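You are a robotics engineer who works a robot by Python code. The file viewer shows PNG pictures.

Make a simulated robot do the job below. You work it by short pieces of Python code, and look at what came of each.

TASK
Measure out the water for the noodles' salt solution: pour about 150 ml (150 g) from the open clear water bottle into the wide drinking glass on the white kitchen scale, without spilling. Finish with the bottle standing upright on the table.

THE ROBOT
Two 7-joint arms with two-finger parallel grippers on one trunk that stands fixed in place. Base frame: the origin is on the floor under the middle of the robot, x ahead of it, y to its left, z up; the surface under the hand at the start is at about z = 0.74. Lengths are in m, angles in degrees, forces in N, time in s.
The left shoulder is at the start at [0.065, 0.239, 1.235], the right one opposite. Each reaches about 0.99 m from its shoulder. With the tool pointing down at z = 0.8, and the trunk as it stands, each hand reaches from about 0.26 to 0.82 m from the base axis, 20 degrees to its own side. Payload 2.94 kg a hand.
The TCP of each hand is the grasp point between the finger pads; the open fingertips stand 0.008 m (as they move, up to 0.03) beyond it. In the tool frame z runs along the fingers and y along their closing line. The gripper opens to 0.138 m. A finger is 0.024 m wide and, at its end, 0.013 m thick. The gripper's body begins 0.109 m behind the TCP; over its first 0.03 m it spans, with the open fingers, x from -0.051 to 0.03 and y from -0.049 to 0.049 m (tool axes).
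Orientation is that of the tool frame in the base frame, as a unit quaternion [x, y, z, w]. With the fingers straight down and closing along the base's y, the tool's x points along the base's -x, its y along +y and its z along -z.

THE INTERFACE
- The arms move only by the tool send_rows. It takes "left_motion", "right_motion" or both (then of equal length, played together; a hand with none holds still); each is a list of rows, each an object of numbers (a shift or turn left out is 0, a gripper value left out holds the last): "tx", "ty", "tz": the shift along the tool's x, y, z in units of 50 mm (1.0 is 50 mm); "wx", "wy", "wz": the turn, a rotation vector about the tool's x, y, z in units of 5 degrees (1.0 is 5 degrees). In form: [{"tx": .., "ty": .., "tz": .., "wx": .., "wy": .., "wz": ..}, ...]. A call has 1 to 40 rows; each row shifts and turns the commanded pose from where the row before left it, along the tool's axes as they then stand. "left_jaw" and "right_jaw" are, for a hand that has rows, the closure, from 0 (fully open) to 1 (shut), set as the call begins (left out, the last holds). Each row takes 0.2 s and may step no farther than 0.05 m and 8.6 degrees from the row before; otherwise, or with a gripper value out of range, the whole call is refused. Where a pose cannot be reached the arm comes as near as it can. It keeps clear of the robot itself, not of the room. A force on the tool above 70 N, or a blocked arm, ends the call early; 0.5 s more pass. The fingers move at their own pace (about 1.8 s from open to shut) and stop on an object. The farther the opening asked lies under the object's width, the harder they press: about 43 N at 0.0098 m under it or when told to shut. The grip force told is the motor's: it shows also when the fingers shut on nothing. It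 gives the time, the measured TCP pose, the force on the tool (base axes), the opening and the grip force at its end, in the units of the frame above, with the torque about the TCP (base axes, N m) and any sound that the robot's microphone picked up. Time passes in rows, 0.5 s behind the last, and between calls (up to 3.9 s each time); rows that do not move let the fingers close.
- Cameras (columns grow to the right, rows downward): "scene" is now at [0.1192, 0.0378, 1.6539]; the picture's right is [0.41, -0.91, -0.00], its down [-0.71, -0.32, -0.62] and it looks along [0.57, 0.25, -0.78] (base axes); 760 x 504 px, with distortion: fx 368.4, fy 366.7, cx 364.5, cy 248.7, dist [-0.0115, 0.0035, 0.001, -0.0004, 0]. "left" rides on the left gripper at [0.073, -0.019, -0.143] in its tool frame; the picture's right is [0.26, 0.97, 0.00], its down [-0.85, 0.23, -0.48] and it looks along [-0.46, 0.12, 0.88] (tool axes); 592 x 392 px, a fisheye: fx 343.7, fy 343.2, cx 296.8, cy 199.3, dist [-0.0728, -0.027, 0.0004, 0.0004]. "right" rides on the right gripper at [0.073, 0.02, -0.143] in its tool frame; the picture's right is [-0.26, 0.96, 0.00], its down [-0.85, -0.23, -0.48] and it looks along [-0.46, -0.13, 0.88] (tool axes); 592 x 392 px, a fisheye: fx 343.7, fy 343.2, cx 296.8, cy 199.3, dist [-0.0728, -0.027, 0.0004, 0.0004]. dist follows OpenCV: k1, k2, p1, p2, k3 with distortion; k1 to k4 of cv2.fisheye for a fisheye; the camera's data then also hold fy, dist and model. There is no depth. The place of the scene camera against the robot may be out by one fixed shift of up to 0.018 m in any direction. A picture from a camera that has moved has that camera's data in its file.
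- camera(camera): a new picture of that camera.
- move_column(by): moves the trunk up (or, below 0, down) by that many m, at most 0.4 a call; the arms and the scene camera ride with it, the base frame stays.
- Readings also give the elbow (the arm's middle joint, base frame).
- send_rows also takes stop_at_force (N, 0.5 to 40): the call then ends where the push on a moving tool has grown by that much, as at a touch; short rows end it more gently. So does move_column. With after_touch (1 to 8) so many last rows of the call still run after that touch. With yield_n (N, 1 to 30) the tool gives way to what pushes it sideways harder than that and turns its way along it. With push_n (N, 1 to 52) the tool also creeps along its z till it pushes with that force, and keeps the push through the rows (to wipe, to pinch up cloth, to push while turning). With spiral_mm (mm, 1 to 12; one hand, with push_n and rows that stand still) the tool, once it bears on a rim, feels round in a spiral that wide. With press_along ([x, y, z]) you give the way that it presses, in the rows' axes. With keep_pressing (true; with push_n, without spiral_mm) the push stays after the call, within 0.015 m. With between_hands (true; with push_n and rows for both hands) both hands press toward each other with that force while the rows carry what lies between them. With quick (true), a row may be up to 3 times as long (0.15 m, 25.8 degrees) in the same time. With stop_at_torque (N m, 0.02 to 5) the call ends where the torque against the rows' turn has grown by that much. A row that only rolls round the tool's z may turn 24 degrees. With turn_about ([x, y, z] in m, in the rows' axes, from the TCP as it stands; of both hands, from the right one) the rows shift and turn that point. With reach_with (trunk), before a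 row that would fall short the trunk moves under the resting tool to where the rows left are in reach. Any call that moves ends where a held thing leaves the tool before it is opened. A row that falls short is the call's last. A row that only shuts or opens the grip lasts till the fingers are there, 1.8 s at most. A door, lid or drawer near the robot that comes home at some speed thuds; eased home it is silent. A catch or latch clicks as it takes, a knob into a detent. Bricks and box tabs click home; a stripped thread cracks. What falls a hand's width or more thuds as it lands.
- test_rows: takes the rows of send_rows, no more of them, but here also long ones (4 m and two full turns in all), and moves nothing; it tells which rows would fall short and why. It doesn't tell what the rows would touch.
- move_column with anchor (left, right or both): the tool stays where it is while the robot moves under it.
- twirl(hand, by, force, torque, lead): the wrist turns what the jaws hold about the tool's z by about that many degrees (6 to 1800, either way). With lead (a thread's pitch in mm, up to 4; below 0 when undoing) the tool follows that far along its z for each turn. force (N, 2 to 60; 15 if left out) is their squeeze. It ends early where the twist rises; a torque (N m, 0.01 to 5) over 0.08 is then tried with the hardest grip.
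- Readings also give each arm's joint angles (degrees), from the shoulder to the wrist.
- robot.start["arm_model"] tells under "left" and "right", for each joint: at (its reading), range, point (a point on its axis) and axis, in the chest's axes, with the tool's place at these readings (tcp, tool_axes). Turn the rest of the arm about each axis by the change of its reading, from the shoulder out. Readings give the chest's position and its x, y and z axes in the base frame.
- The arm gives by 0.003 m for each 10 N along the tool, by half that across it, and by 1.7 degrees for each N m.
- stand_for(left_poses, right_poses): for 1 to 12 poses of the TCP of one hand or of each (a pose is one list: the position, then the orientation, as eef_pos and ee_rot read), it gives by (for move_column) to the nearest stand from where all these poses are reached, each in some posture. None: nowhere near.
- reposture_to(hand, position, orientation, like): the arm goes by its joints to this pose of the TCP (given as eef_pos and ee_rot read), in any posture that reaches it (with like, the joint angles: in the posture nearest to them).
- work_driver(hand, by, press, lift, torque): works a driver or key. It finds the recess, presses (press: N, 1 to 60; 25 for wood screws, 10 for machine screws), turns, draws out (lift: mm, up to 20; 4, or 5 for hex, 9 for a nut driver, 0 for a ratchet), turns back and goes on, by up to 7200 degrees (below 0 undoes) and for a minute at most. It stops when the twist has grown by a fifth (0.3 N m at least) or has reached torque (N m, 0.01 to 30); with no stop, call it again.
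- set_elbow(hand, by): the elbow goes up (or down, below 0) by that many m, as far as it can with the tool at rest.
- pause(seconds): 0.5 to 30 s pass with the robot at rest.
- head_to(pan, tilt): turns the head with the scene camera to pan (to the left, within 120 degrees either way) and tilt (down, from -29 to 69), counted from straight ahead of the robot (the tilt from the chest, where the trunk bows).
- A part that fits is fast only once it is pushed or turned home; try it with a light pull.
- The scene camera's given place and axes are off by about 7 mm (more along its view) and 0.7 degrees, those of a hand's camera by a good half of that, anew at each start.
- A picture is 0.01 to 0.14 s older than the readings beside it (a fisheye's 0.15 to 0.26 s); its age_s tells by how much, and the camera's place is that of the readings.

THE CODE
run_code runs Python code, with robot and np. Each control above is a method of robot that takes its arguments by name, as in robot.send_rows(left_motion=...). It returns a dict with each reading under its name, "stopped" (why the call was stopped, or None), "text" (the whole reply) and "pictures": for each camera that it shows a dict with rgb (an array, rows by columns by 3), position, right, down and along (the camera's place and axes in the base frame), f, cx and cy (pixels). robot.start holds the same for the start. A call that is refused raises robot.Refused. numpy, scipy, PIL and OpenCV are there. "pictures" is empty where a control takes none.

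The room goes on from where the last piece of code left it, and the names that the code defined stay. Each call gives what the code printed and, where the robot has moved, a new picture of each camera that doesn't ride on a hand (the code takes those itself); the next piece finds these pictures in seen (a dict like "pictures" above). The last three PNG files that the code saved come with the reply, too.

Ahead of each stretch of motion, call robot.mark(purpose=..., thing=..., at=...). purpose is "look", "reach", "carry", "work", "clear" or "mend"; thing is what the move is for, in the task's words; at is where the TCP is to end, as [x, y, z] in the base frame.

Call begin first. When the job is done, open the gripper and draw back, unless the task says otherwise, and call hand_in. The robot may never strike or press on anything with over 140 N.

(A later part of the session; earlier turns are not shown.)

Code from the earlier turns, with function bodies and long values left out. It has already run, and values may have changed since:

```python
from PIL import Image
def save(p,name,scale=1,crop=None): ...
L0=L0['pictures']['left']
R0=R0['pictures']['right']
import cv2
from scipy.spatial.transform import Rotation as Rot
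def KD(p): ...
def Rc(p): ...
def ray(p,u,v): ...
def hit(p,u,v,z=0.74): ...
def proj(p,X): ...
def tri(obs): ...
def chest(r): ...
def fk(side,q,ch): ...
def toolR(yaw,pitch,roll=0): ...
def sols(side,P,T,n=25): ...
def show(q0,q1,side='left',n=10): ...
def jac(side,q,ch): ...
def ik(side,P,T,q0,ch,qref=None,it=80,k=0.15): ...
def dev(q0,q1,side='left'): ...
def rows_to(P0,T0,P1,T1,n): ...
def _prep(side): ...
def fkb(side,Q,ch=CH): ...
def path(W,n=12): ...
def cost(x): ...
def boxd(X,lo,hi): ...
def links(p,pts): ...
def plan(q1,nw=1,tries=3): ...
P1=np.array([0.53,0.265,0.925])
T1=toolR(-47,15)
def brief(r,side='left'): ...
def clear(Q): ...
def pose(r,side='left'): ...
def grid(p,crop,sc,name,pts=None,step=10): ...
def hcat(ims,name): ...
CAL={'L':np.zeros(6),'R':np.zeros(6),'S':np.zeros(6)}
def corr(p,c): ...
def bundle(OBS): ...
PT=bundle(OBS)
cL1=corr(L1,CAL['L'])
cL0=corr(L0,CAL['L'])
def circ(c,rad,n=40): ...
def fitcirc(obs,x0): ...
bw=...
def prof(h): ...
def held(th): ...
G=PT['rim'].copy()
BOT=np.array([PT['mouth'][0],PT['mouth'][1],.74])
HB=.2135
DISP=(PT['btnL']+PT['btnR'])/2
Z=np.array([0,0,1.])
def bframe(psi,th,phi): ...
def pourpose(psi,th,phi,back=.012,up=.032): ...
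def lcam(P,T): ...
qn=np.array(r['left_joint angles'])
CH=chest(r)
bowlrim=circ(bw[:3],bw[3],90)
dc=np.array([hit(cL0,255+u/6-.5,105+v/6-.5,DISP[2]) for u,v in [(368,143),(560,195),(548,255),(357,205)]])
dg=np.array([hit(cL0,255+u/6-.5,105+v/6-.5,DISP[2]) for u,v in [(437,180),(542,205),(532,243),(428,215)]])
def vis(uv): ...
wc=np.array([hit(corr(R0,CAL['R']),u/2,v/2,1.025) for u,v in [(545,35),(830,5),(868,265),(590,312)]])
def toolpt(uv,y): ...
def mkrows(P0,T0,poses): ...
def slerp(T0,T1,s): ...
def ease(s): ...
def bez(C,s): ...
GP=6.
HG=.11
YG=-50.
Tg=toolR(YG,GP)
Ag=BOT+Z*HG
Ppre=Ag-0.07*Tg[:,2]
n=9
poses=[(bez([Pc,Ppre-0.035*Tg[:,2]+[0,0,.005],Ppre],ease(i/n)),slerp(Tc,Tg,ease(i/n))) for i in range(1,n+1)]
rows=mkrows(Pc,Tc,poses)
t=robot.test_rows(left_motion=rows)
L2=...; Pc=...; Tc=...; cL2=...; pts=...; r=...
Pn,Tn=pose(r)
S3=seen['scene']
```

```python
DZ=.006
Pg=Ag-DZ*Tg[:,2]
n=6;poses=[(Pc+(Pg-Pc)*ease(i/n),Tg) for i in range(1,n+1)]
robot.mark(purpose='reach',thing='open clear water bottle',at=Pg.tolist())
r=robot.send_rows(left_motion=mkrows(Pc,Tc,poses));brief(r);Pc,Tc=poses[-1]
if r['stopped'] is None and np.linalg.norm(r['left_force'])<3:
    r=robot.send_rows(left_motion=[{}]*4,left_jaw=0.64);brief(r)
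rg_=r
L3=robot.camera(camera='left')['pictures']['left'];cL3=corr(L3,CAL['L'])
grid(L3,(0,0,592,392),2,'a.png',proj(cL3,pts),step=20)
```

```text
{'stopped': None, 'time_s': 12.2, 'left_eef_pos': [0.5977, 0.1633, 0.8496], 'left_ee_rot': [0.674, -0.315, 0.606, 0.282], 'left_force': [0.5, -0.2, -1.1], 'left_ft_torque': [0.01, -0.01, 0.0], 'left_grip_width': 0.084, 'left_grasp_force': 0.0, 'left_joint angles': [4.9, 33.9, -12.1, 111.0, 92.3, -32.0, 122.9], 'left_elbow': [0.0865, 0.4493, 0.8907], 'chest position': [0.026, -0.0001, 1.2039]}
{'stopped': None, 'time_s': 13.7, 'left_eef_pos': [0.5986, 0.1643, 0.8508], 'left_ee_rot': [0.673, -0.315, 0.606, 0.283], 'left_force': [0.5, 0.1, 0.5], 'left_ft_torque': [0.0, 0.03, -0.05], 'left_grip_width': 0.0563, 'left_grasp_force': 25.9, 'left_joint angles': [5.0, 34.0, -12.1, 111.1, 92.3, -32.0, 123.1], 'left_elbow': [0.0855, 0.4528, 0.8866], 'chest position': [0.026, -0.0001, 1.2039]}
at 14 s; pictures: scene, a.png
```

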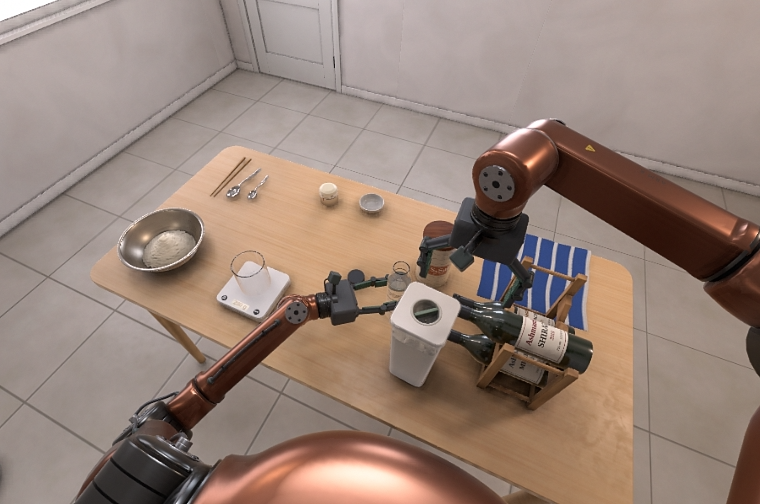

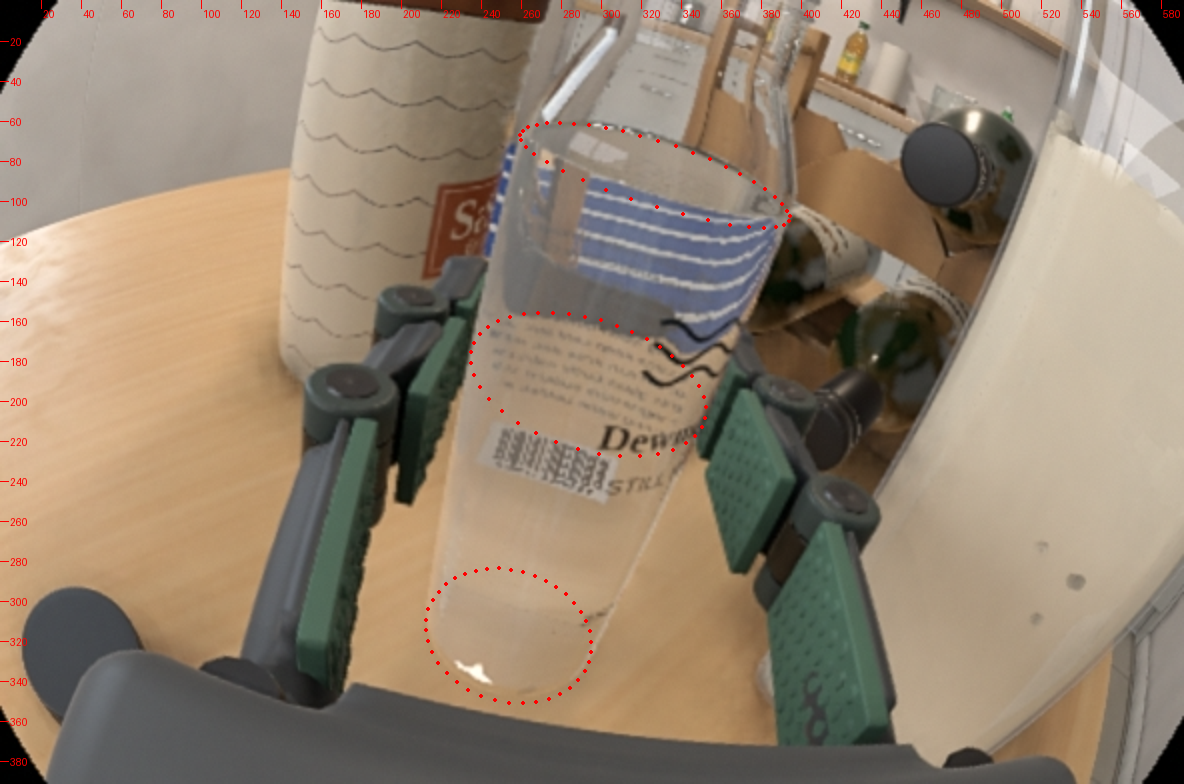

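```python
from scipy.interpolate import PchipInterpolator as PI
PSI=-40.;PHI=45.
TH=[0,20,40,55,66,75,85]
backf=PI(TH,[.09,.066,.036,.018,.012,.014,.017]);upf=PI(TH,[.215,.165,.095,.052,.034,.028,.024]);phif=PI(TH,[-10,8,32,44,PHI,PHI,PHI])
OFF=np.zeros(3)
def pp(th):
    P,T,a=pourpose(PSI,th,float(phif(th)),float(backf(th)),float(upf(th)));return P-DZ*T[:,2]+OFF,T
aT=Tg.T@Z  # bottle axis in tool frame
def bottle_pts(P,T):
    h=np.linspace(0,HB,30);rad=np.interp(h,[0,.165,.19,HB],[.0295,.0295,.0195,.0195]);an=np.linspace(0,2*np.pi,24,endpoint=False)
    a=T@aT;e1=T[:,1];e2=np.cross(a,e1);c=P+DZ*T[:,2]
    return (c+np.outer(h-HG,a))[:,None]+rad[:,None,None]*(np.outer(np.cos(an),e1)+np.outer(np.sin(an),e2))[None]
def hand_pts(P,T):
    L=[(x,y,z) for x in(-.014,.014) for y in(-.055,.055) for z in(.028,0,-.03,-.06)]+[(x,y,z) for x in(-.051,0,.035) for y in(-.055,0,.055) for z in(-.109,-.14,-.18)]+[(x,y,z) for x in(.055,.095) for y in(-.04,0) for z in(-.13,-.17)]+[(.07*np.cos(k),.07*np.sin(k),z) for k in np.arange(8)*np.pi/4 for z in(-.22,-.26,-.3)]
    return P+np.array(L)@T.T
def cyl_d(X,c,rad,top): 
    X=X.reshape(-1,3);return np.hypot(np.maximum(np.hypot(X[:,0]-c[0],X[:,1]-c[1])-rad,0),np.maximum(X[:,2]-top,0)).min()
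def clr(P,T):
    b=bottle_pts(P,T).reshape(-1,3);h=hand_pts(P,T);X=np.vstack([b,h])
    return dict(b_glass=cyl_d(b,G,.044,G[2]),h_glass=cyl_d(h,G,.044,G[2]),bowl=cyl_d(X,bw,.12,.84),scale=boxd(X,[.41,.46,.7],[.58,.63,.775]).min(),white=boxd(X,[.43,.01,.7],[.528,.115,1.03]).min(),cap=cyl_d(X,PT['cap'],.024,.772),can=cyl_d(X,PT['can'],.05,.93),low=X[:,2].min()-.74)
def sim(poses,q):
    for i,(P,T) in enumerate(poses):
        q,e=ik('left',P,T,q,CH,k=0,it=12)
        if i%2==1 or i==len(poses)-1: print(i,P.round(3),'tilt',round(np.degrees(np.arccos(min(1,(T@aT)[2]))),1),q.round(),round(e,3),{k:round(float(v),3) for k,v in clr(P,T).items()})
Pu,Tu=pp(0)
# one flowing path: lift, pass behind the glass, tilt
def carry_path(n1=20,n2=16,th1=52):
    out=[]
    for i in range(1,n1+1):
        s=ease(i/n1);P=bez([Pg,Pg+[0,0,.10],np.array([.62,.26,.985]),np.array([.645,.48,.98]),Pu],s)
        out.append((P,toolR(YG+(PSI+10-YG)*ease(np.clip((s-.15)/.85,0,1)),GP)))
    for i in range(1,n2+1): out.append(pp(th1*ease(i/n2)))
    return out
poses=carry_path();print(np.round(Tu-poses[19][1],3).max())
sim(poses+[pp(t) for t in (56,60,64,68,72,76,80,84)],np.array(r['left_joint angles']))
print(robot.test_rows(left_motion=mkrows(Pc,Tc,poses+[pp(t) for t in (60,68,76,84)]))['text'])
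```

```text
-0.0
1 [0.598 0.164 0.862] tilt 0.0 [  5.  35. -12. 113.  91. -31. 126.] 0.0 {'b_glass': 0.324, 'h_glass': 0.078, 'bowl': 0.295, 'scale': 0.075, 'white': 0.031, 'cap': 0.076, 'can': 0.076, 'low': 0.011}
3 [0.599 0.17  0.888] tilt 0.0 [  5.  37. -11. 116.  88. -31. 132.] 0.0 {'b_glass': 0.319, 'h_glass': 0.084, 'bowl': 0.295, 'scale': 0.094, 'white': 0.035, 'cap': 0.089, 'can': 0.078, 'low': 0.037}
5 [0.603 0.191 0.92 ] tilt 0.0 [  6.  40.  -9. 118.  88. -33. 136.] 0.0 {'b_glass': 0.299, 'h_glass': 0.075, 'bowl': 0.282, 'scale': 0.112, 'white': 0.052, 'cap': 0.077, 'can': 0.09, 'low': 0.069}
7 [0.61  0.237 0.947] tilt 0.0 [  5.  43.  -3. 118.  91. -34. 138.] 0.0 {'b_glass': 0.258, 'h_glass': 0.076, 'bowl': 0.255, 'scale': 0.133, 'white': 0.088, 'cap': 0.069, 'can': 0.116, 'low': 0.097}
9 [0.616 0.308 0.966] tilt 0.0 [  3.  46.   4. 116.  97. -35. 136.] 0.0 {'b_glass': 0.194, 'h_glass': 0.075, 'bowl': 0.214, 'scale': 0.145, 'white': 0.151, 'cap': 0.084, 'can': 0.164, 'low': 0.116}
11 [0.618 0.398 0.976] tilt 0.0 [  0.  48.  13. 110. 104. -39. 131.] 0.0 {'b_glass': 0.118, 'h_glass': 0.068, 'bowl': 0.17, 'scale': 0.103, 'white': 0.235, 'cap': 0.103, 'can': 0.232, 'low': 0.125}
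13 [0.611 0.489 0.979] tilt 0.0 [ -1.  49.  22. 102. 111. -46. 124.] 0.0 {'b_glass': 0.052, 'h_glass': 0.074, 'bowl': 0.136, 'scale': 0.093, 'white': 0.321, 'cap': 0.165, 'can': 0.311, 'low': 0.128}
15 [0.596 0.565 0.979] tilt 0.0 [ -1.  50.  28.  92. 116. -53. 118.] 0.0 {'b_glass': 0.023, 'h_glass': 0.074, 'bowl': 0.109, 'scale': 0.093, 'white': 0.394, 'cap': 0.233, 'can': 0.386, 'low': 0.128}
17 [0.579 0.615 0.978] tilt 0.0 [ -0.  52.  32.  85. 119. -59. 114.] 0.0 {'b_glass': 0.029, 'h_glass': 0.089, 'bowl': 0.099, 'scale': 0.092, 'white': 0.441, 'cap': 0.281, 'can': 0.437, 'low': 0.127}
19 [0.571 0.632 0.978] tilt 0.0 [ -0.  52.  34.  82. 120. -62. 113.] 0.0 {'b_glass': 0.036, 'h_glass': 0.098, 'bowl': 0.085, 'scale': 0.092, 'white': 0.457, 'cap': 0.298, 'can': 0.456, 'low': 0.127}
21 [0.572 0.634 0.974] tilt 2.2 [  2.  52.  34.  79. 120. -65. 109.] 0.0 {'b_glass': 0.042, 'h_glass': 0.092, 'bowl': 0.081, 'scale': 0.087, 'white': 0.458, 'cap': 0.3, 'can': 0.457, 'low': 0.122}
23 [0.575 0.637 0.963] tilt 8.1 [  7.  53.  34.  70. 121. -73.  98.] 0.0 {'b_glass': 0.054, 'h_glass': 0.077, 'bowl': 0.072, 'scale': 0.075, 'white': 0.461, 'cap': 0.306, 'can': 0.46, 'low': 0.11}
25 [0.578 0.641 0.948] tilt 16.5 [ 15.  55.  31.  56. 119. -85.  84.] 0.0 {'b_glass': 0.065, 'h_glass': 0.057, 'bowl': 0.063, 'scale': 0.059, 'white': 0.466, 'cap': 0.311, 'can': 0.466, 'low': 0.093}
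27 [0.579 0.642 0.928] tilt 26.0 [ 30.  59.  25.  34. 111. -99.  64.] 0.0 {'b_glass': 0.066, 'h_glass': 0.037, 'bowl': 0.043, 'scale': 0.049, 'white': 0.47, 'cap': 0.309, 'can': 0.472, 'low': 0.075}
29 [0.579 0.641 0.905] tilt 35.5 [  47.   61.   25.   13.   87. -108.   43.] 0.015 {'b_glass': 0.053, 'h_glass': 0.023, 'bowl': 0.035, 'scale': 0.05, 'white': 0.458, 'cap': 0.308, 'can': 0.466, 'low': 0.056}
31 [0.578 0.64  0.89 ] tilt 43.9 [  50.   61.   14.   13.   86. -107.   35.] 0.016 {'b_glass': 0.038, 'h_glass': 0.024, 'bowl': 0.037, 'scale': 0.052, 'white': 0.449, 'cap': 0.303, 'can': 0.458, 'low': 0.048}
33 [0.577 0.638 0.882] tilt 49.8 [  53.   61.    6.   13.   87. -105.   29.] 0.009 {'b_glass': 0.026, 'h_glass': 0.028, 'bowl': 0.042, 'scale': 0.051, 'white': 0.442, 'cap': 0.295, 'can': 0.454, 'low': 0.045}
35 [0.577 0.637 0.88 ] tilt 52.0 [  50.   60.    5.   17.   89. -103.   30.] 0.003 {'b_glass': 0.022, 'h_glass': 0.029, 'bowl': 0.045, 'scale': 0.048, 'white': 0.44, 'cap': 0.292, 'can': 0.452, 'low': 0.045}
37 [0.577 0.637 0.877] tilt 60.0 [ 70.  60.  -4.   3.  78. -97.   9.] 0.117 {'b_glass': 0.013, 'h_glass': 0.035, 'bowl': 0.048, 'scale': 0.044, 'white': 0.434, 'cap': 0.287, 'can': 0.449, 'low': 0.053}
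39 [0.577 0.638 0.881] tilt 68.0 [164.  40. -24.   3.  53. -58. -56.] 1.351 {'b_glass': 0.01, 'h_glass': 0.043, 'bowl': 0.049, 'scale': 0.049, 'white': 0.432, 'cap': 0.283, 'can': 0.448, 'low': 0.069}
41 [0.58  0.64  0.891] tilt 76.0 [ 169.   78.   16.    3.   92. -114. -171.] 1.222 {'b_glass': 0.014, 'h_glass': 0.053, 'bowl': 0.051, 'scale': 0.061, 'white': 0.432, 'cap': 0.281, 'can': 0.448, 'low': 0.091}
43 [0.581 0.641 0.903] tilt 84.0 [  76.   78.  104.   16.   95. -114. -171.] 1.009 {'b_glass': 0.017, 'h_glass': 0.063, 'bowl': 0.061, 'scale': 0.07, 'white': 0.432, 'cap': 0.28, 'can': 0.448, 'low': 0.104}
left hand would fall short: row 29, 30, 31 (row 29: the arm is stretched; short by 0.006 m and 4.0 degrees; another posture of the arm reaches the last pose; with reach_with the robot looks for a place from which the rows are in reach)
at 14 s; pictures: scene
```

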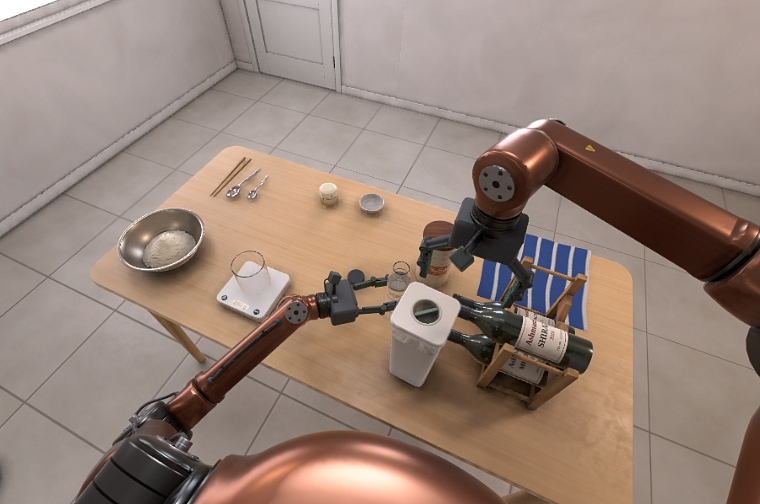

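```python
TH=[0,20,40,55,66,75,85]
backf=PI(TH,[.10,.072,.040,.020,.013,.015,.018]);upf=PI(TH,[.215,.18,.12,.068,.041,.033,.027])
for PSI in (-37.,-40.):
  for th in (0,20,40,55,66,75,82):
    o=[]
    for phi in (-15,0,10,20,30,40,45):
        P,T,a=pourpose(PSI,th,phi,float(backf(th)),float(upf(th)));P=P-DZ*T[:,2]
        wr=P-.2575*T[:,2];o.append((phi,round(float(np.linalg.norm(wr-[.065,.238,1.235])),3),round(float(clr(P,T)['bowl']),2)))
    print(PSI,th,o)
```

```text
-37.0 0 [(-15, 0.614, 0.08), (0, 0.678, 0.08), (10, 0.72, 0.08), (20, 0.76, 0.08), (30, 0.798, 0.08), (40, 0.832, 0.08), (45, 0.848, 0.08)]
-37.0 20 [(-15, 0.634, 0.05), (0, 0.683, 0.05), (10, 0.717, 0.05), (20, 0.75, 0.05), (30, 0.781, 0.05), (40, 0.81, 0.05), (45, 0.824, 0.05)]
-37.0 40 [(-15, 0.662, 0.02), (0, 0.688, 0.02), (10, 0.708, 0.03), (20, 0.728, 0.04), (30, 0.748, 0.04), (40, 0.768, 0.04), (45, 0.777, 0.04)]
-37.0 55 [(-15, 0.689, 0.0), (0, 0.695, 0.01), (10, 0.701, 0.0), (20, 0.708, 0.02), (30, 0.717, 0.04), (40, 0.727, 0.04), (45, 0.733, 0.04)]
-37.0 66 [(-15, 0.707, 0.0), (0, 0.698, 0.0), (10, 0.695, 0.0), (20, 0.693, 0.02), (30, 0.694, 0.04), (40, 0.696, 0.04), (45, 0.698, 0.04)]
-37.0 75 [(-15, 0.717, 0.0), (0, 0.699, 0.0), (10, 0.688, 0.01), (20, 0.68, 0.03), (30, 0.675, 0.04), (40, 0.672, 0.04), (45, 0.672, 0.04)]
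-37.0 82 [(-15, 0.723, 0.0), (0, 0.698, 0.0), (10, 0.682, 0.02), (20, 0.669, 0.04), (30, 0.659, 0.05), (40, 0.652, 0.05), (45, 0.649, 0.05)]
-40.0 0 [(-15, 0.626, 0.08), (0, 0.69, 0.08), (10, 0.731, 0.08), (20, 0.771, 0.08), (30, 0.808, 0.08), (40, 0.841, 0.08), (45, 0.857, 0.08)]
-40.0 20 [(-15, 0.645, 0.06), (0, 0.695, 0.06), (10, 0.728, 0.06), (20, 0.761, 0.06), (30, 0.792, 0.06), (40, 0.82, 0.06), (45, 0.833, 0.06)]
-40.0 40 [(-15, 0.673, 0.01), (0, 0.7, 0.02), (10, 0.719, 0.03), (20, 0.739, 0.04), (30, 0.758, 0.05), (40, 0.777, 0.05), (45, 0.786, 0.05)]
-40.0 55 [(-15, 0.7, 0.0), (0, 0.706, 0.0), (10, 0.712, 0.0), (20, 0.719, 0.02), (30, 0.728, 0.04), (40, 0.737, 0.05), (45, 0.742, 0.05)]
-40.0 66 [(-15, 0.717, 0.0), (0, 0.709, 0.0), (10, 0.706, 0.0), (20, 0.704, 0.02), (30, 0.704, 0.04), (40, 0.706, 0.05), (45, 0.707, 0.05)]
-40.0 75 [(-15, 0.727, 0.0), (0, 0.71, 0.0), (10, 0.7, 0.01), (20, 0.691, 0.03), (30, 0.685, 0.05), (40, 0.682, 0.05), (45, 0.681, 0.05)]
-40.0 82 [(-15, 0.733, 0.0), (0, 0.709, 0.0), (10, 0.694, 0.02), (20, 0.68, 0.04), (30, 0.669, 0.05), (40, 0.661, 0.06), (45, 0.658, 0.06)]
at 14 s; pictures: none, as the robot has not moved
```

```python
PSI=-38.
backf=PI(TH,[.10,.072,.040,.020,.013,.015,.018]);upf=PI(TH,[.215,.185,.135,.078,.042,.033,.027]);phif=PI(TH,[-12,-5,10,27,40,45,45])
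Pu,Tu=pp(0)
def carry_path(n1=20,n2=16,th1=54):
    out=[]
    for i in range(1,n1+1):
        s=ease(i/n1);P=bez([Pg,Pg+[0,0,.10],np.array([.62,.26,.985]),np.array([.675,.49,.985]),Pu],s)
        out.append((P,toolR(YG+(PSI+12-YG)*ease(np.clip((s-.15)/.85,0,1)),GP)))
    for i in range(1,n2+1): out.append(pp(th1*ease(i/n2)))
    return out
poses=carry_path();print(np.round(Tu-poses[19][1],3).max())
sim(poses+[pp(t) for t in (56,60,64,68,72,76,80,84)],np.array(r['left_joint angles']))
print(robot.test_rows(left_motion=mkrows(Pc,Tc,poses+[pp(t) for t in (60,68,76,84)]))['text'])
for th in (54,62,66,70,76,82): P,T=pp(th);print(th,vis(proj(lcam(P,T),dg)))
```

```text
0.0
1 [0.598 0.164 0.862] tilt 0.0 [  5.  35. -12. 113.  91. -31. 126.] 0.0 {'b_glass': 0.324, 'h_glass': 0.078, 'bowl': 0.295, 'scale': 0.075, 'white': 0.031, 'cap': 0.076, 'can': 0.076, 'low': 0.011}
3 [0.599 0.17  0.888] tilt 0.0 [  5.  37. -11. 116.  88. -31. 132.] 0.0 {'b_glass': 0.319, 'h_glass': 0.084, 'bowl': 0.295, 'scale': 0.094, 'white': 0.035, 'cap': 0.089, 'can': 0.078, 'low': 0.037}
5 [0.604 0.192 0.92 ] tilt 0.0 [  6.  40.  -9. 118.  88. -33. 136.] 0.0 {'b_glass': 0.299, 'h_glass': 0.075, 'bowl': 0.282, 'scale': 0.112, 'white': 0.053, 'cap': 0.076, 'can': 0.089, 'low': 0.069}
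7 [0.613 0.238 0.948] tilt 0.0 [  5.  43.  -4. 118.  90. -33. 138.] 0.0 {'b_glass': 0.258, 'h_glass': 0.076, 'bowl': 0.255, 'scale': 0.134, 'white': 0.091, 'cap': 0.068, 'can': 0.114, 'low': 0.097}
9 [0.624 0.311 0.968] tilt 0.0 [  3.  46.   3. 116.  94. -34. 138.] 0.0 {'b_glass': 0.195, 'h_glass': 0.076, 'bowl': 0.216, 'scale': 0.146, 'white': 0.158, 'cap': 0.085, 'can': 0.162, 'low': 0.117}
11 [0.63  0.403 0.978] tilt 0.0 [  1.  48.  12. 110. 101. -36. 134.] 0.0 {'b_glass': 0.121, 'h_glass': 0.068, 'bowl': 0.174, 'scale': 0.106, 'white': 0.245, 'cap': 0.106, 'can': 0.228, 'low': 0.127}
13 [0.625 0.497 0.981] tilt 0.0 [ -0.  49.  20. 102. 107. -42. 128.] 0.0 {'b_glass': 0.061, 'h_glass': 0.076, 'bowl': 0.139, 'scale': 0.097, 'white': 0.333, 'cap': 0.172, 'can': 0.311, 'low': 0.13}
15 [0.607 0.575 0.98 ] tilt 0.0 [ -1.  50.  28.  93. 113. -49. 121.] 0.0 {'b_glass': 0.036, 'h_glass': 0.075, 'bowl': 0.11, 'scale': 0.095, 'white': 0.406, 'cap': 0.241, 'can': 0.388, 'low': 0.13}
17 [0.585 0.625 0.978] tilt 0.0 [ -1.  51.  32.  87. 116. -55. 117.] 0.0 {'b_glass': 0.041, 'h_glass': 0.088, 'bowl': 0.096, 'scale': 0.093, 'white': 0.452, 'cap': 0.29, 'can': 0.442, 'low': 0.128}
19 [0.574 0.642 0.978] tilt 0.0 [ -1.  51.  34.  84. 118. -57. 115.] 0.0 {'b_glass': 0.046, 'h_glass': 0.1, 'bowl': 0.077, 'scale': 0.092, 'white': 0.468, 'cap': 0.307, 'can': 0.462, 'low': 0.127}
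21 [0.575 0.643 0.976] tilt 2.3 [ -1.  51.  35.  83. 118. -58. 112.] 0.0 {'b_glass': 0.052, 'h_glass': 0.097, 'bowl': 0.074, 'scale': 0.089, 'white': 0.468, 'cap': 0.31, 'can': 0.463, 'low': 0.124}
23 [0.576 0.645 0.971] tilt 8.4 [  1.  50.  35.  80. 118. -62. 104.] 0.0 {'b_glass': 0.064, 'h_glass': 0.088, 'bowl': 0.067, 'scale': 0.083, 'white': 0.47, 'cap': 0.318, 'can': 0.464, 'low': 0.117}
25 [0.578 0.647 0.963] tilt 17.1 [  5.  49.  36.  75. 118. -67.  92.] 0.0 {'b_glass': 0.077, 'h_glass': 0.075, 'bowl': 0.059, 'scale': 0.076, 'white': 0.472, 'cap': 0.319, 'can': 0.465, 'low': 0.109}
27 [0.578 0.648 0.953] tilt 27.0 [  9.  50.  36.  67. 117. -75.  78.] 0.0 {'b_glass': 0.082, 'h_glass': 0.063, 'bowl': 0.052, 'scale': 0.076, 'white': 0.474, 'cap': 0.316, 'can': 0.468, 'low': 0.101}
29 [0.577 0.646 0.94 ] tilt 36.9 [ 14.  53.  34.  60. 115. -83.  66.] 0.0 {'b_glass': 0.077, 'h_glass': 0.051, 'bowl': 0.047, 'scale': 0.079, 'white': 0.461, 'cap': 0.312, 'can': 0.473, 'low': 0.093}
31 [0.575 0.644 0.924] tilt 45.6 [ 18.  56.  30.  55. 111. -88.  56.] 0.0 {'b_glass': 0.064, 'h_glass': 0.034, 'bowl': 0.041, 'scale': 0.081, 'white': 0.45, 'cap': 0.308, 'can': 0.463, 'low': 0.084}
33 [0.574 0.642 0.909] tilt 51.7 [ 20.  57.  26.  53. 107. -90.  49.] 0.0 {'b_glass': 0.048, 'h_glass': 0.027, 'bowl': 0.04, 'scale': 0.076, 'white': 0.443, 'cap': 0.307, 'can': 0.456, 'low': 0.076}
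35 [0.574 0.641 0.905] tilt 54.0 [ 21.  58.  25.  54. 105. -91.  48.] 0.0 {'b_glass': 0.043, 'h_glass': 0.028, 'bowl': 0.042, 'scale': 0.07, 'white': 0.441, 'cap': 0.306, 'can': 0.455, 'low': 0.074}
37 [0.573 0.64  0.893] tilt 60.0 [ 22.  59.  21.  56. 101. -91.  44.] 0.0 {'b_glass': 0.027, 'h_glass': 0.032, 'bowl': 0.042, 'scale': 0.057, 'white': 0.436, 'cap': 0.297, 'can': 0.451, 'low': 0.069}
39 [0.575 0.641 0.888] tilt 68.0 [ 20.  60.  17.  63.  96. -89.  43.] 0.0 {'b_glass': 0.017, 'h_glass': 0.043, 'bowl': 0.041, 'scale': 0.055, 'white': 0.433, 'cap': 0.287, 'can': 0.449, 'low': 0.076}
41 [0.577 0.643 0.896] tilt 76.0 [ 17.  61.  17.  71.  92. -84.  43.] 0.0 {'b_glass': 0.018, 'h_glass': 0.054, 'bowl': 0.045, 'scale': 0.066, 'white': 0.434, 'cap': 0.285, 'can': 0.449, 'low': 0.096}
43 [0.578 0.645 0.906] tilt 84.0 [ 12.  61.  20.  79.  89. -79.  43.] 0.0 {'b_glass': 0.021, 'h_glass': 0.064, 'bowl': 0.057, 'scale': 0.074, 'white': 0.434, 'cap': 0.283, 'can': 0.449, 'low': 0.107}
every row is in reach
54 17.859164560512795
62 29.196882812516378
66 34.472129112068956
70 37.819174241636915
76 36.13912257152913
82 17.903993765861713
at 14 s; pictures: scene
```

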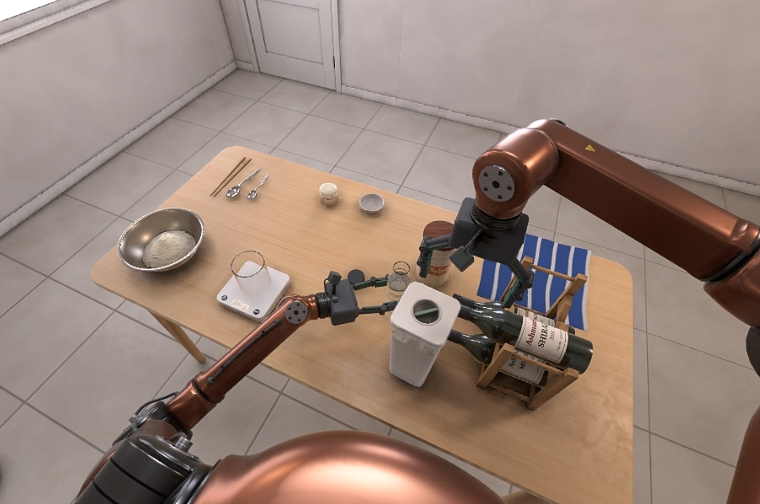

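```python
robot.mark(purpose='carry',thing='open clear water bottle',at=Pu.tolist())
r=robot.send_rows(left_motion=[{}]+mkrows(Pc,Tc,poses[:20]),left_jaw=0.668);brief(r);Pc,Tc=poses[19];print(Pc,Rot.from_matrix(Tc).as_quat(),r['text'][-200:])
L4=robot.camera(camera='left')['pictures']['left'];cL4=corr(L4,CAL['L']);r4=r
def model_pts(r):
    P,T=pose(r);b=bottle_pts(P,T);return b[[0,15,22,29]].reshape(-1,3)
grid(L4,(0,0,592,392),2,'a.png',proj(cL4,np.vstack([model_pts(r),circ(G,.0425)])),step=20)
S4=robot.camera(camera='scene')['pictures']['scene'];cS4=corr(S4,CAL['S'])
grid(S4,(110,140,320,330),5,'b.png',proj(cS4,np.vstack([model_pts(r),circ(G,.0425)])))
```

```text
{'stopped': None, 'time_s': 19.2, 'left_eef_pos': [0.5741, 0.6427, 0.9768], 'left_ee_rot': [0.725, -0.167, 0.65, 0.153], 'left_force': [0.4, -0.6, -6.6], 'left_ft_torque': [0.01, 0.06, -0.02], 'left_grip_width': 0.0563, 'left_grasp_force': 42.1, 'left_joint angles': [-1.3, 51.1, 34.6, 84.4, 116.9, -57.7, 115.6], 'left_elbow': [0.0479, 0.5516, 0.9801], 'chest position': [0.0264, 0.0007, 1.2041]}
[0.5741 0.6424 0.9777] [ 0.7241 -0.1672  0.652   0.1505] runk travel left (down, up): [-0.375, 0.359]
chest position: [0.0264, 0.0007, 1.2041]
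chest axes: [[0.9975, -0.0001, -0.0708], [0.0, 1.0, -0.001], [0.0708, 0.001, 0.9975]]
head pan, tilt: [24.2, 51.5]
at 19 s; pictures: scene, a.png, b.png
```

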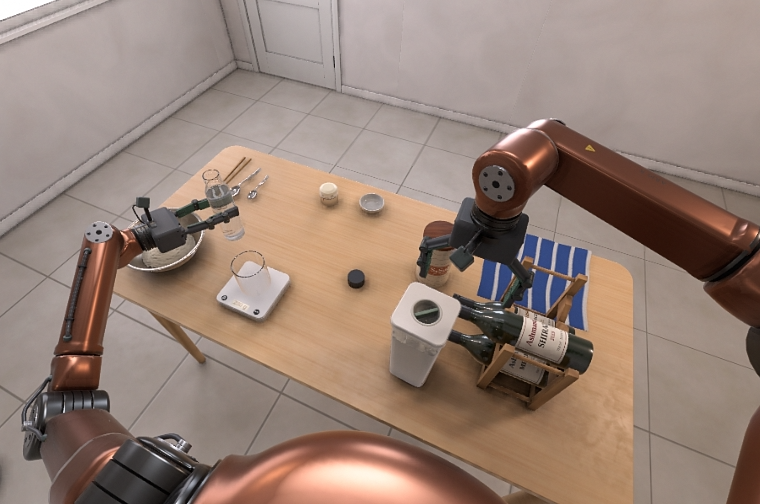

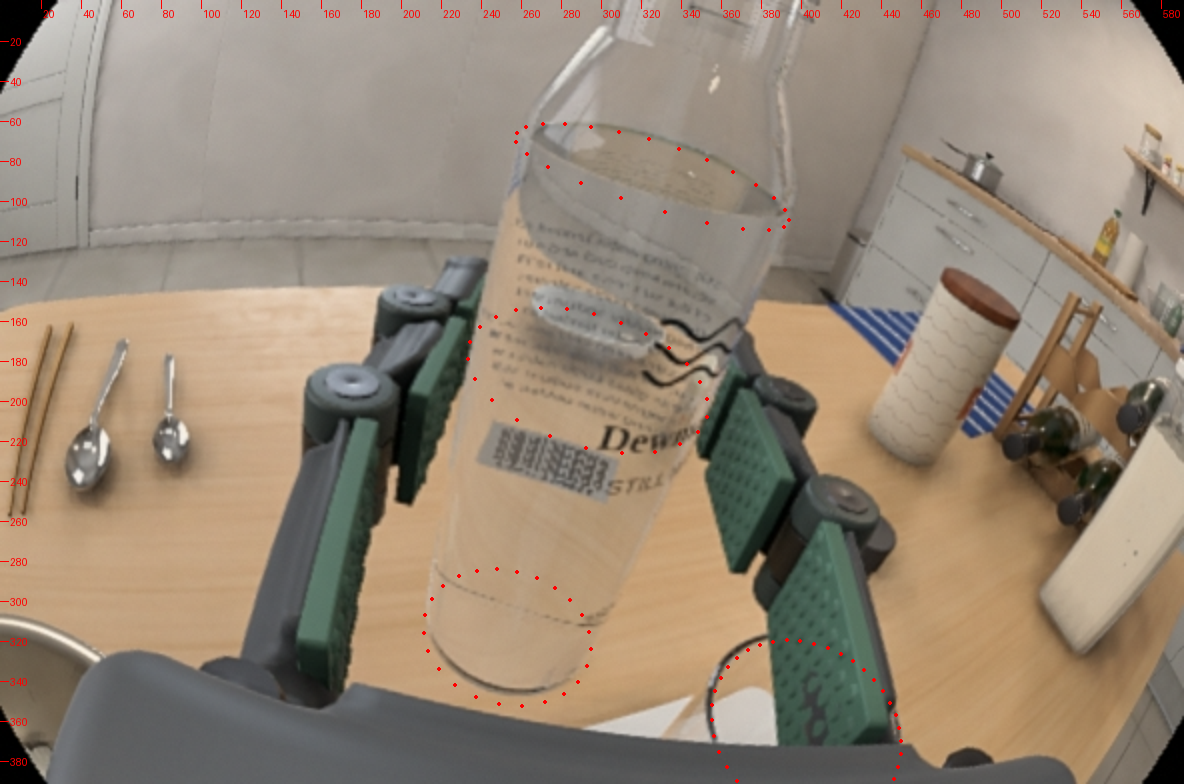

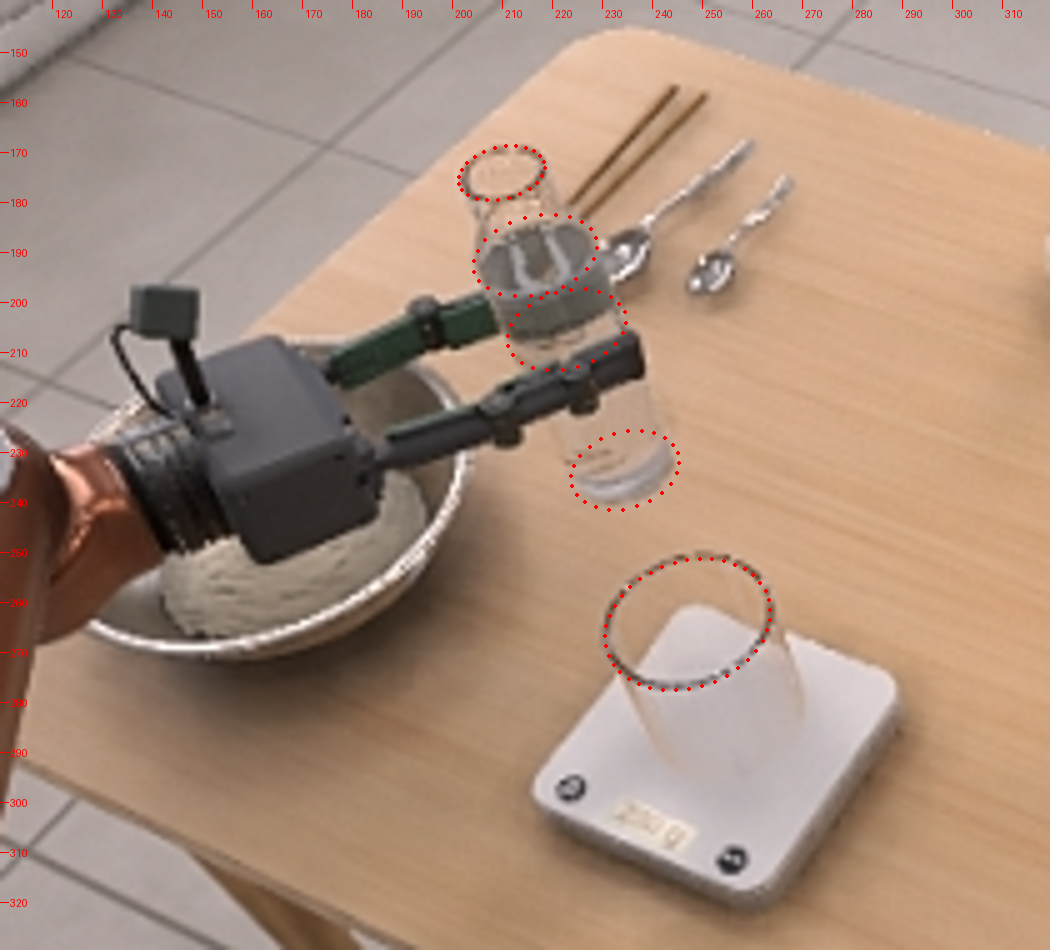

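```python
robot.mark(purpose='work',thing='pour water from the bottle into the glass on the scale',at=pp(81)[0].tolist())
r=robot.send_rows(left_motion=mkrows(Pc,Tc,poses[20:]));brief(r);Pc,Tc=poses[-1];thc=54.;print(Pc)
def tilt(r): P,T=pose(r);return np.degrees(np.arccos((T@aT)[2]))
def lip(r):
    P,T=pose(r);b=bottle_pts(P,T)[-1];a=T@aT;c=b.mean(0);u=-(Z-a*a[2]);u/=np.linalg.norm(u);return c+.0195*u
print(tilt(r),lip(r)-G)
L5=robot.camera(camera='left')['pictures']['left'];cL5=corr(L5,CAL['L']);r5=r
grid(L5,(0,0,592,392),2,'a.png',proj(cL5,np.vstack([model_pts(r),circ(G,.0425),dc])),step=20)
S5=robot.camera(camera='scene')['pictures']['scene'];cS5=corr(S5,CAL['S'])
grid(S5,(130,180,320,330),5,'b.png',proj(cS5,np.vstack([model_pts(r),circ(G,.0425)])))
def disp(p,key='L',sc=10000):
    c=corr(p,CAL[key]);ys=np.arange(.578,.513,-1/sc*1.5);xs=np.arange(.445,.417,-1/sc*1.5)
    Y,X=np.meshgrid(ys,xs);uv=proj(c,np.c_[X.ravel(),Y.ravel(),np.full(X.size,DISP[2])]).astype('float32')
    return Image.fromarray(cv2.remap(p['rgb'].astype('uint8'),uv[:,0].reshape(X.shape),uv[:,1].reshape(X.shape),cv2.INTER_CUBIC))
hcat([disp(L5),disp(S5,'S'),disp(L0)],'c.png')
```

```text
{'stopped': None, 'time_s': 22.8, 'left_eef_pos': [0.5733, 0.6414, 0.9053], 'left_ee_rot': [-0.53, 0.651, -0.543, 0.018], 'left_force': [0.9, 0.6, -4.9], 'left_ft_torque': [-0.05, 0.07, 0.02], 'left_grip_width': 0.0563, 'left_grasp_force': 42.2, 'left_joint angles': [20.7, 57.2, 25.5, 54.1, 104.7, -91.3, 48.1], 'left_elbow': [0.1653, 0.5624, 1.0298], 'chest position': [0.0266, 0.0009, 1.2041]}
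[0.5737 0.6412 0.9046]
53.70085003498069 [0.0124 0.017  0.0828]
at 23 s; pictures: scene, a.png, b.png, c.png
```

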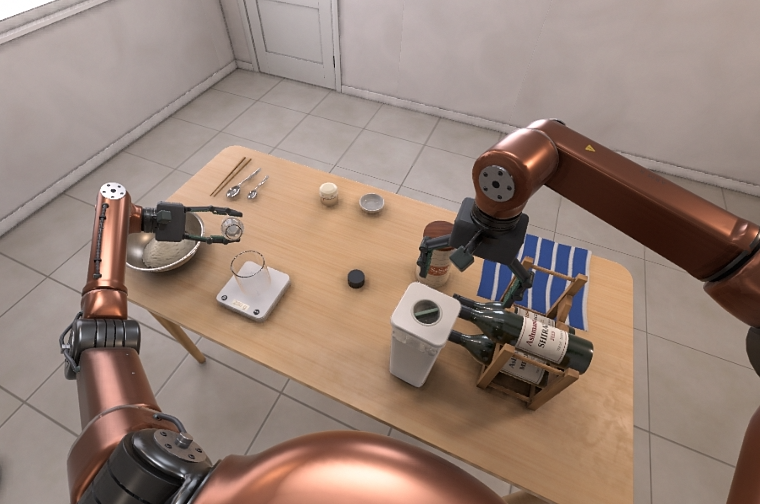

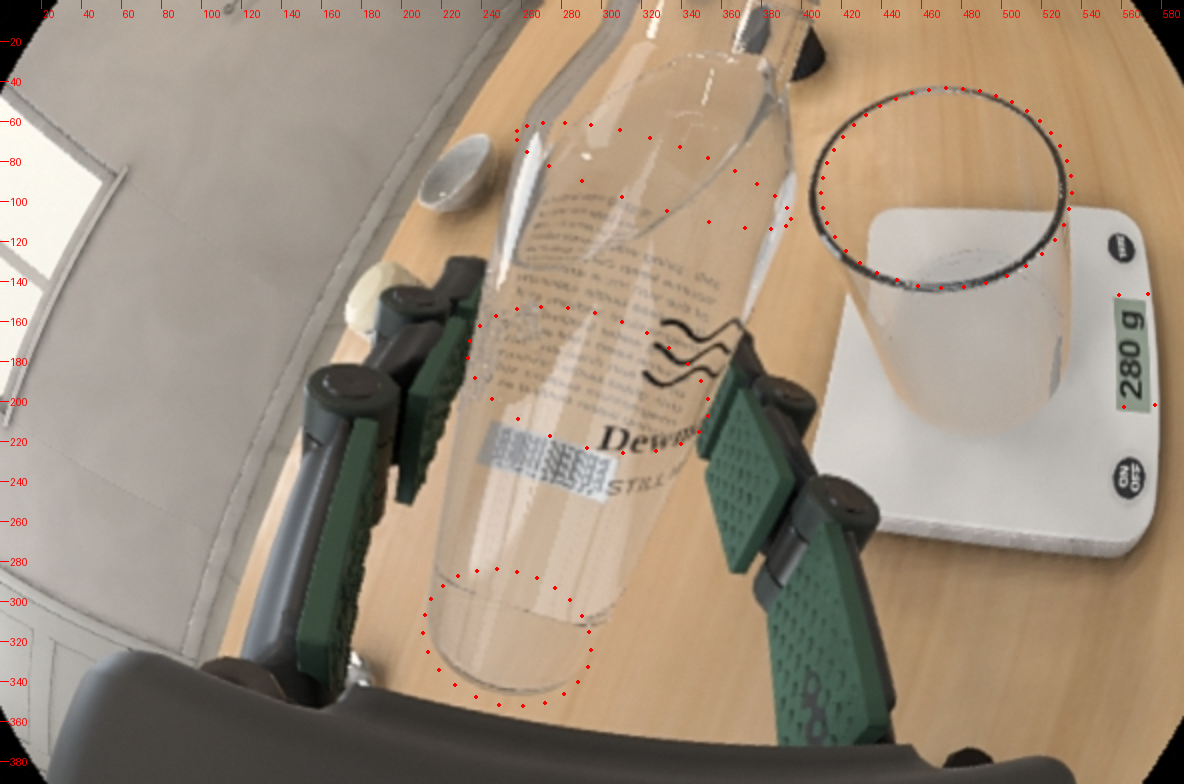

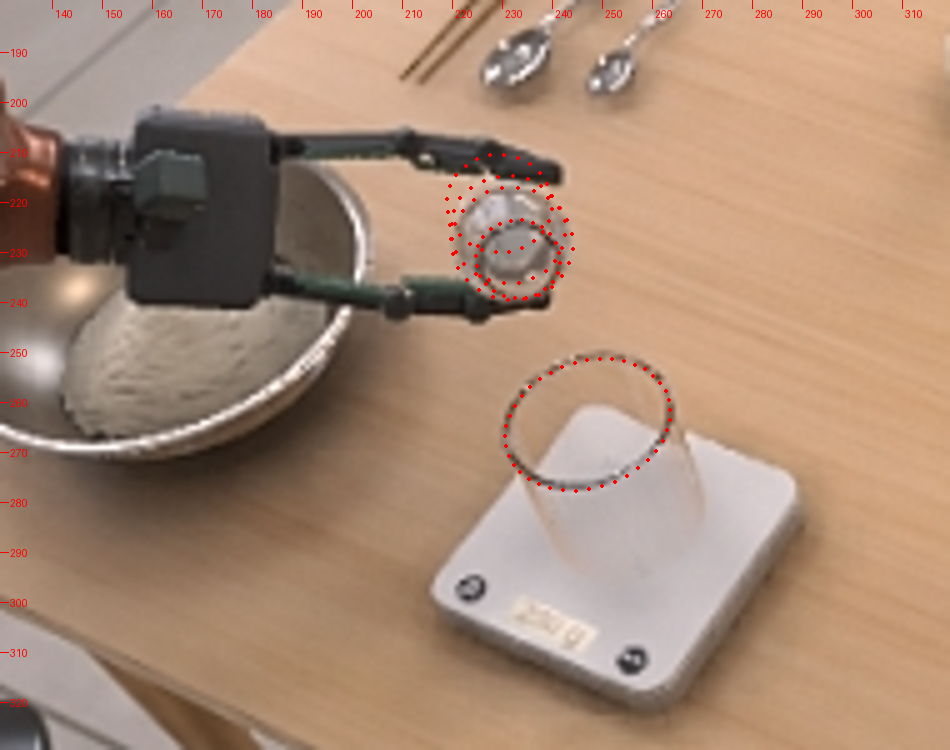

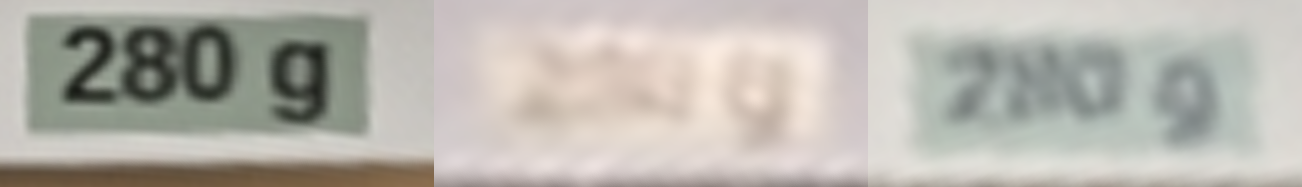

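```python
def rimpts(p,c,rad,w,n=36):
    g=cv2.GaussianBlur(p['rgb'].astype('float32').mean(2),(0,0),.6);uv=proj(c,circ(G,rad,n));cen=uv.mean(0);out=[]
    for q in uv:
        d=(q-cen)/np.linalg.norm(q-cen);s=np.linspace(-w,w,8*w+1);P_=(q+np.outer(s,d)).astype('float32')
        v=cv2.remap(g,P_[:,0][None],P_[:,1][None],cv2.INTER_LINEAR)[0]
        if np.median(v)-v.min()>35: out.append(P_[v.argmin()])
    return np.array(out)
obs=[(cL5,rimpts(L5,cL5,.0425,7)),(cL0,rimpts(L0,cL0,.0425,4)),(cS5,rimpts(S5,cS5,.0425,3))]
gf,e=fitcirc(obs,np.r_[G,.0425]);print(gf,np.sqrt(np.mean(e**2)),[len(o[1]) for o in obs])
import glob,subprocess
fs=glob.glob('/usr/share/fonts/**/*.ttf',recursive=True);print(len(fs),[f for f in fs if 'Bold' in f][:20])
from PIL import ImageFont,ImageDraw
print(ImageFont.load_default(30))
```

```text
[0.5085 0.546  0.8657 0.0423] 0.5653453573676344 [34, 18, 12]
0 []
<PIL.ImageFont.FreeTypeFont object at 0x7fc0dbc6db50>
at 23 s; pictures: none, as the robot has not moved
```

```python
G=gf[:3].copy()
sched=PI([0,.4,2.0,3.4,5.0,6.4],[54,55.2,65,70.2,74.3,77])
ths=[float(sched(.2*i)) for i in range(1,33)]
poses=[pp(t) for t in ths]
robot.mark(purpose='work',thing='pour water from the bottle into the glass on the scale',at=pp(81)[0].tolist())
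r=robot.send_rows(left_motion=mkrows(Pc,Tc,poses));brief(r);Pc,Tc=poses[-1];thc=77.
print(tilt(r),lip(r)-G,r['text'][-120:])
LOG=[]
def snap():
    o=robot.camera(camera='left');LOG.append(o['pictures']['left']);print({k:v for k,v in o.items() if k!='pictures'});return LOG[-1]
def vcat(ims,name,cols=3):
    w,h=ims[0].size;n=len(ims);o=Image.new('RGB',(w*min(n,cols),h*((n+cols-1)//cols)))
    for i,m in enumerate(ims):o.paste(m,(w*(i%cols),h*(i//cols)))
    o.save(name)
snap();snap()
save(LOG[0],'a.png',2);vcat([disp(p) for p in LOG],'c.png')
```

```text
{'stopped': None, 'time_s': 29.8, 'left_eef_pos': [0.5803, 0.6442, 0.8961], 'left_ee_rot': [-0.463, 0.8, -0.364, 0.113], 'left_force': [0.1, 0.5, -5.7], 'left_ft_torque': [-0.03, 0.11, 0.0], 'left_grip_width': 0.0563, 'left_grasp_force': 41.8, 'left_joint angles': [16.9, 60.3, 18.1, 71.9, 90.5, -84.6, 43.6], 'left_elbow': [0.1476, 0.5729, 1.0368], 'chest position': [0.0265, 0.0008, 1.2041]}
76.72567854892733 [0.0104 0.0122 0.0309] 41]
chest axes: [[0.9975, -0.0001, -0.0709], [0.0, 1.0, -0.0011], [0.0709, 0.0011, 0.9975]]
head pan, tilt: [24.2, 51.5]
{'stopped': None, 'text': 'taken', 'taken': ''}
{'stopped': None, 'text': 'taken', 'taken': ''}
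at 31 s; pictures: scene, a.png, c.png
```

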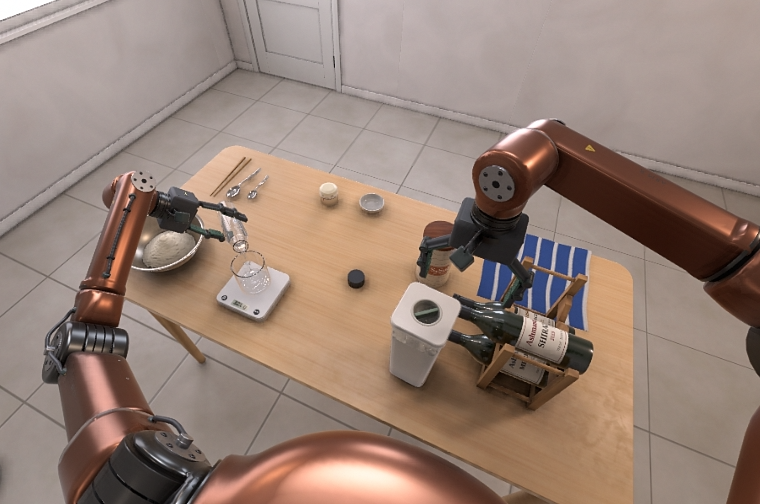

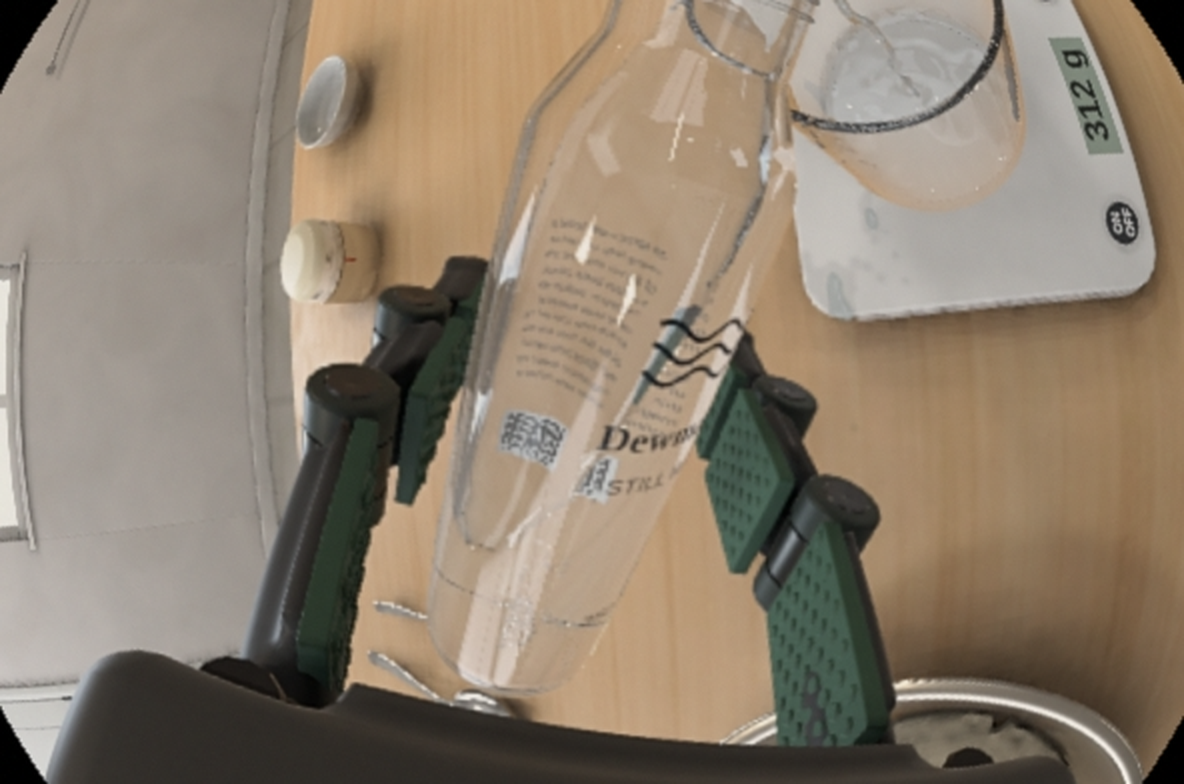

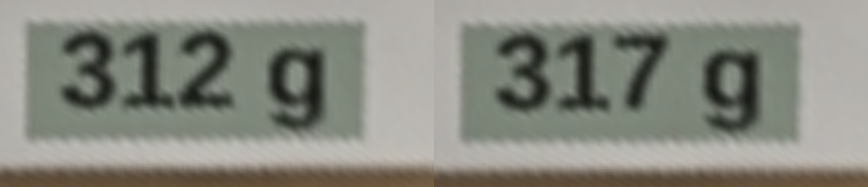

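```python
def pq(th,back=None,up=None):
    P,T,a=pourpose(PSI,th,45.,float(backf(th)) if back is None else back,float(upf(th)) if up is None else up);return P-DZ*T[:,2],T
print(clr(*pq(65)))
poses=[pq(t) for t in (73,68,65.7,65)]
robot.mark(purpose='work',thing='stop the stream to read the scale',at=poses[-1][0].tolist())
r=robot.send_rows(left_motion=mkrows(Pc,Tc,poses));brief(r);Pc,Tc=poses[-1];thc=65.
for i in range(3):snap()
grid(LOG[-1],(0,0,592,392),2,'a.png',step=20)
vcat([disp(p) for p in LOG],'c.png')
hcat([grid(LOG[1],(380,0,592,200),3,None,step=20),grid(LOG[-1],(380,30,592,250),3,None,step=20)],'b.png')
```

```text
{'b_glass': np.float64(0.017368034414193358), 'h_glass': np.float64(0.040220038903215696), 'bowl': np.float64(0.04302380443252066), 'scale': np.float64(0.05550689166029591), 'white': np.float64(0.43419518772235505), 'cap': np.float64(0.2891648236474601), 'can': np.float64(0.44831409155621166), 'low': np.float64(0.07022766723608154)}
{'stopped': None, 'time_s': 32.7, 'left_eef_pos': [0.5764, 0.6409, 0.8875], 'left_ee_rot': [-0.492, 0.775, -0.396, 0.024], 'left_force': [0.1, -0.1, -5.3], 'left_ft_torque': [-0.1, 0.09, 0.03], 'left_grip_width': 0.0563, 'left_grasp_force': 41.6, 'left_joint angles': [24.9, 60.8, 14.3, 58.6, 93.8, -92.7, 44.1], 'left_elbow': [0.1832, 0.5627, 1.0557], 'chest position': [0.0267, 0.0007, 1.2041]}
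{'stopped': None, 'text': 'taken', 'taken': ''}
{'stopped': None, 'text': 'taken', 'taken': ''}
{'stopped': None, 'text': 'taken', 'taken': ''}
at 34 s; pictures: scene, a.png, c.png, b.png
```

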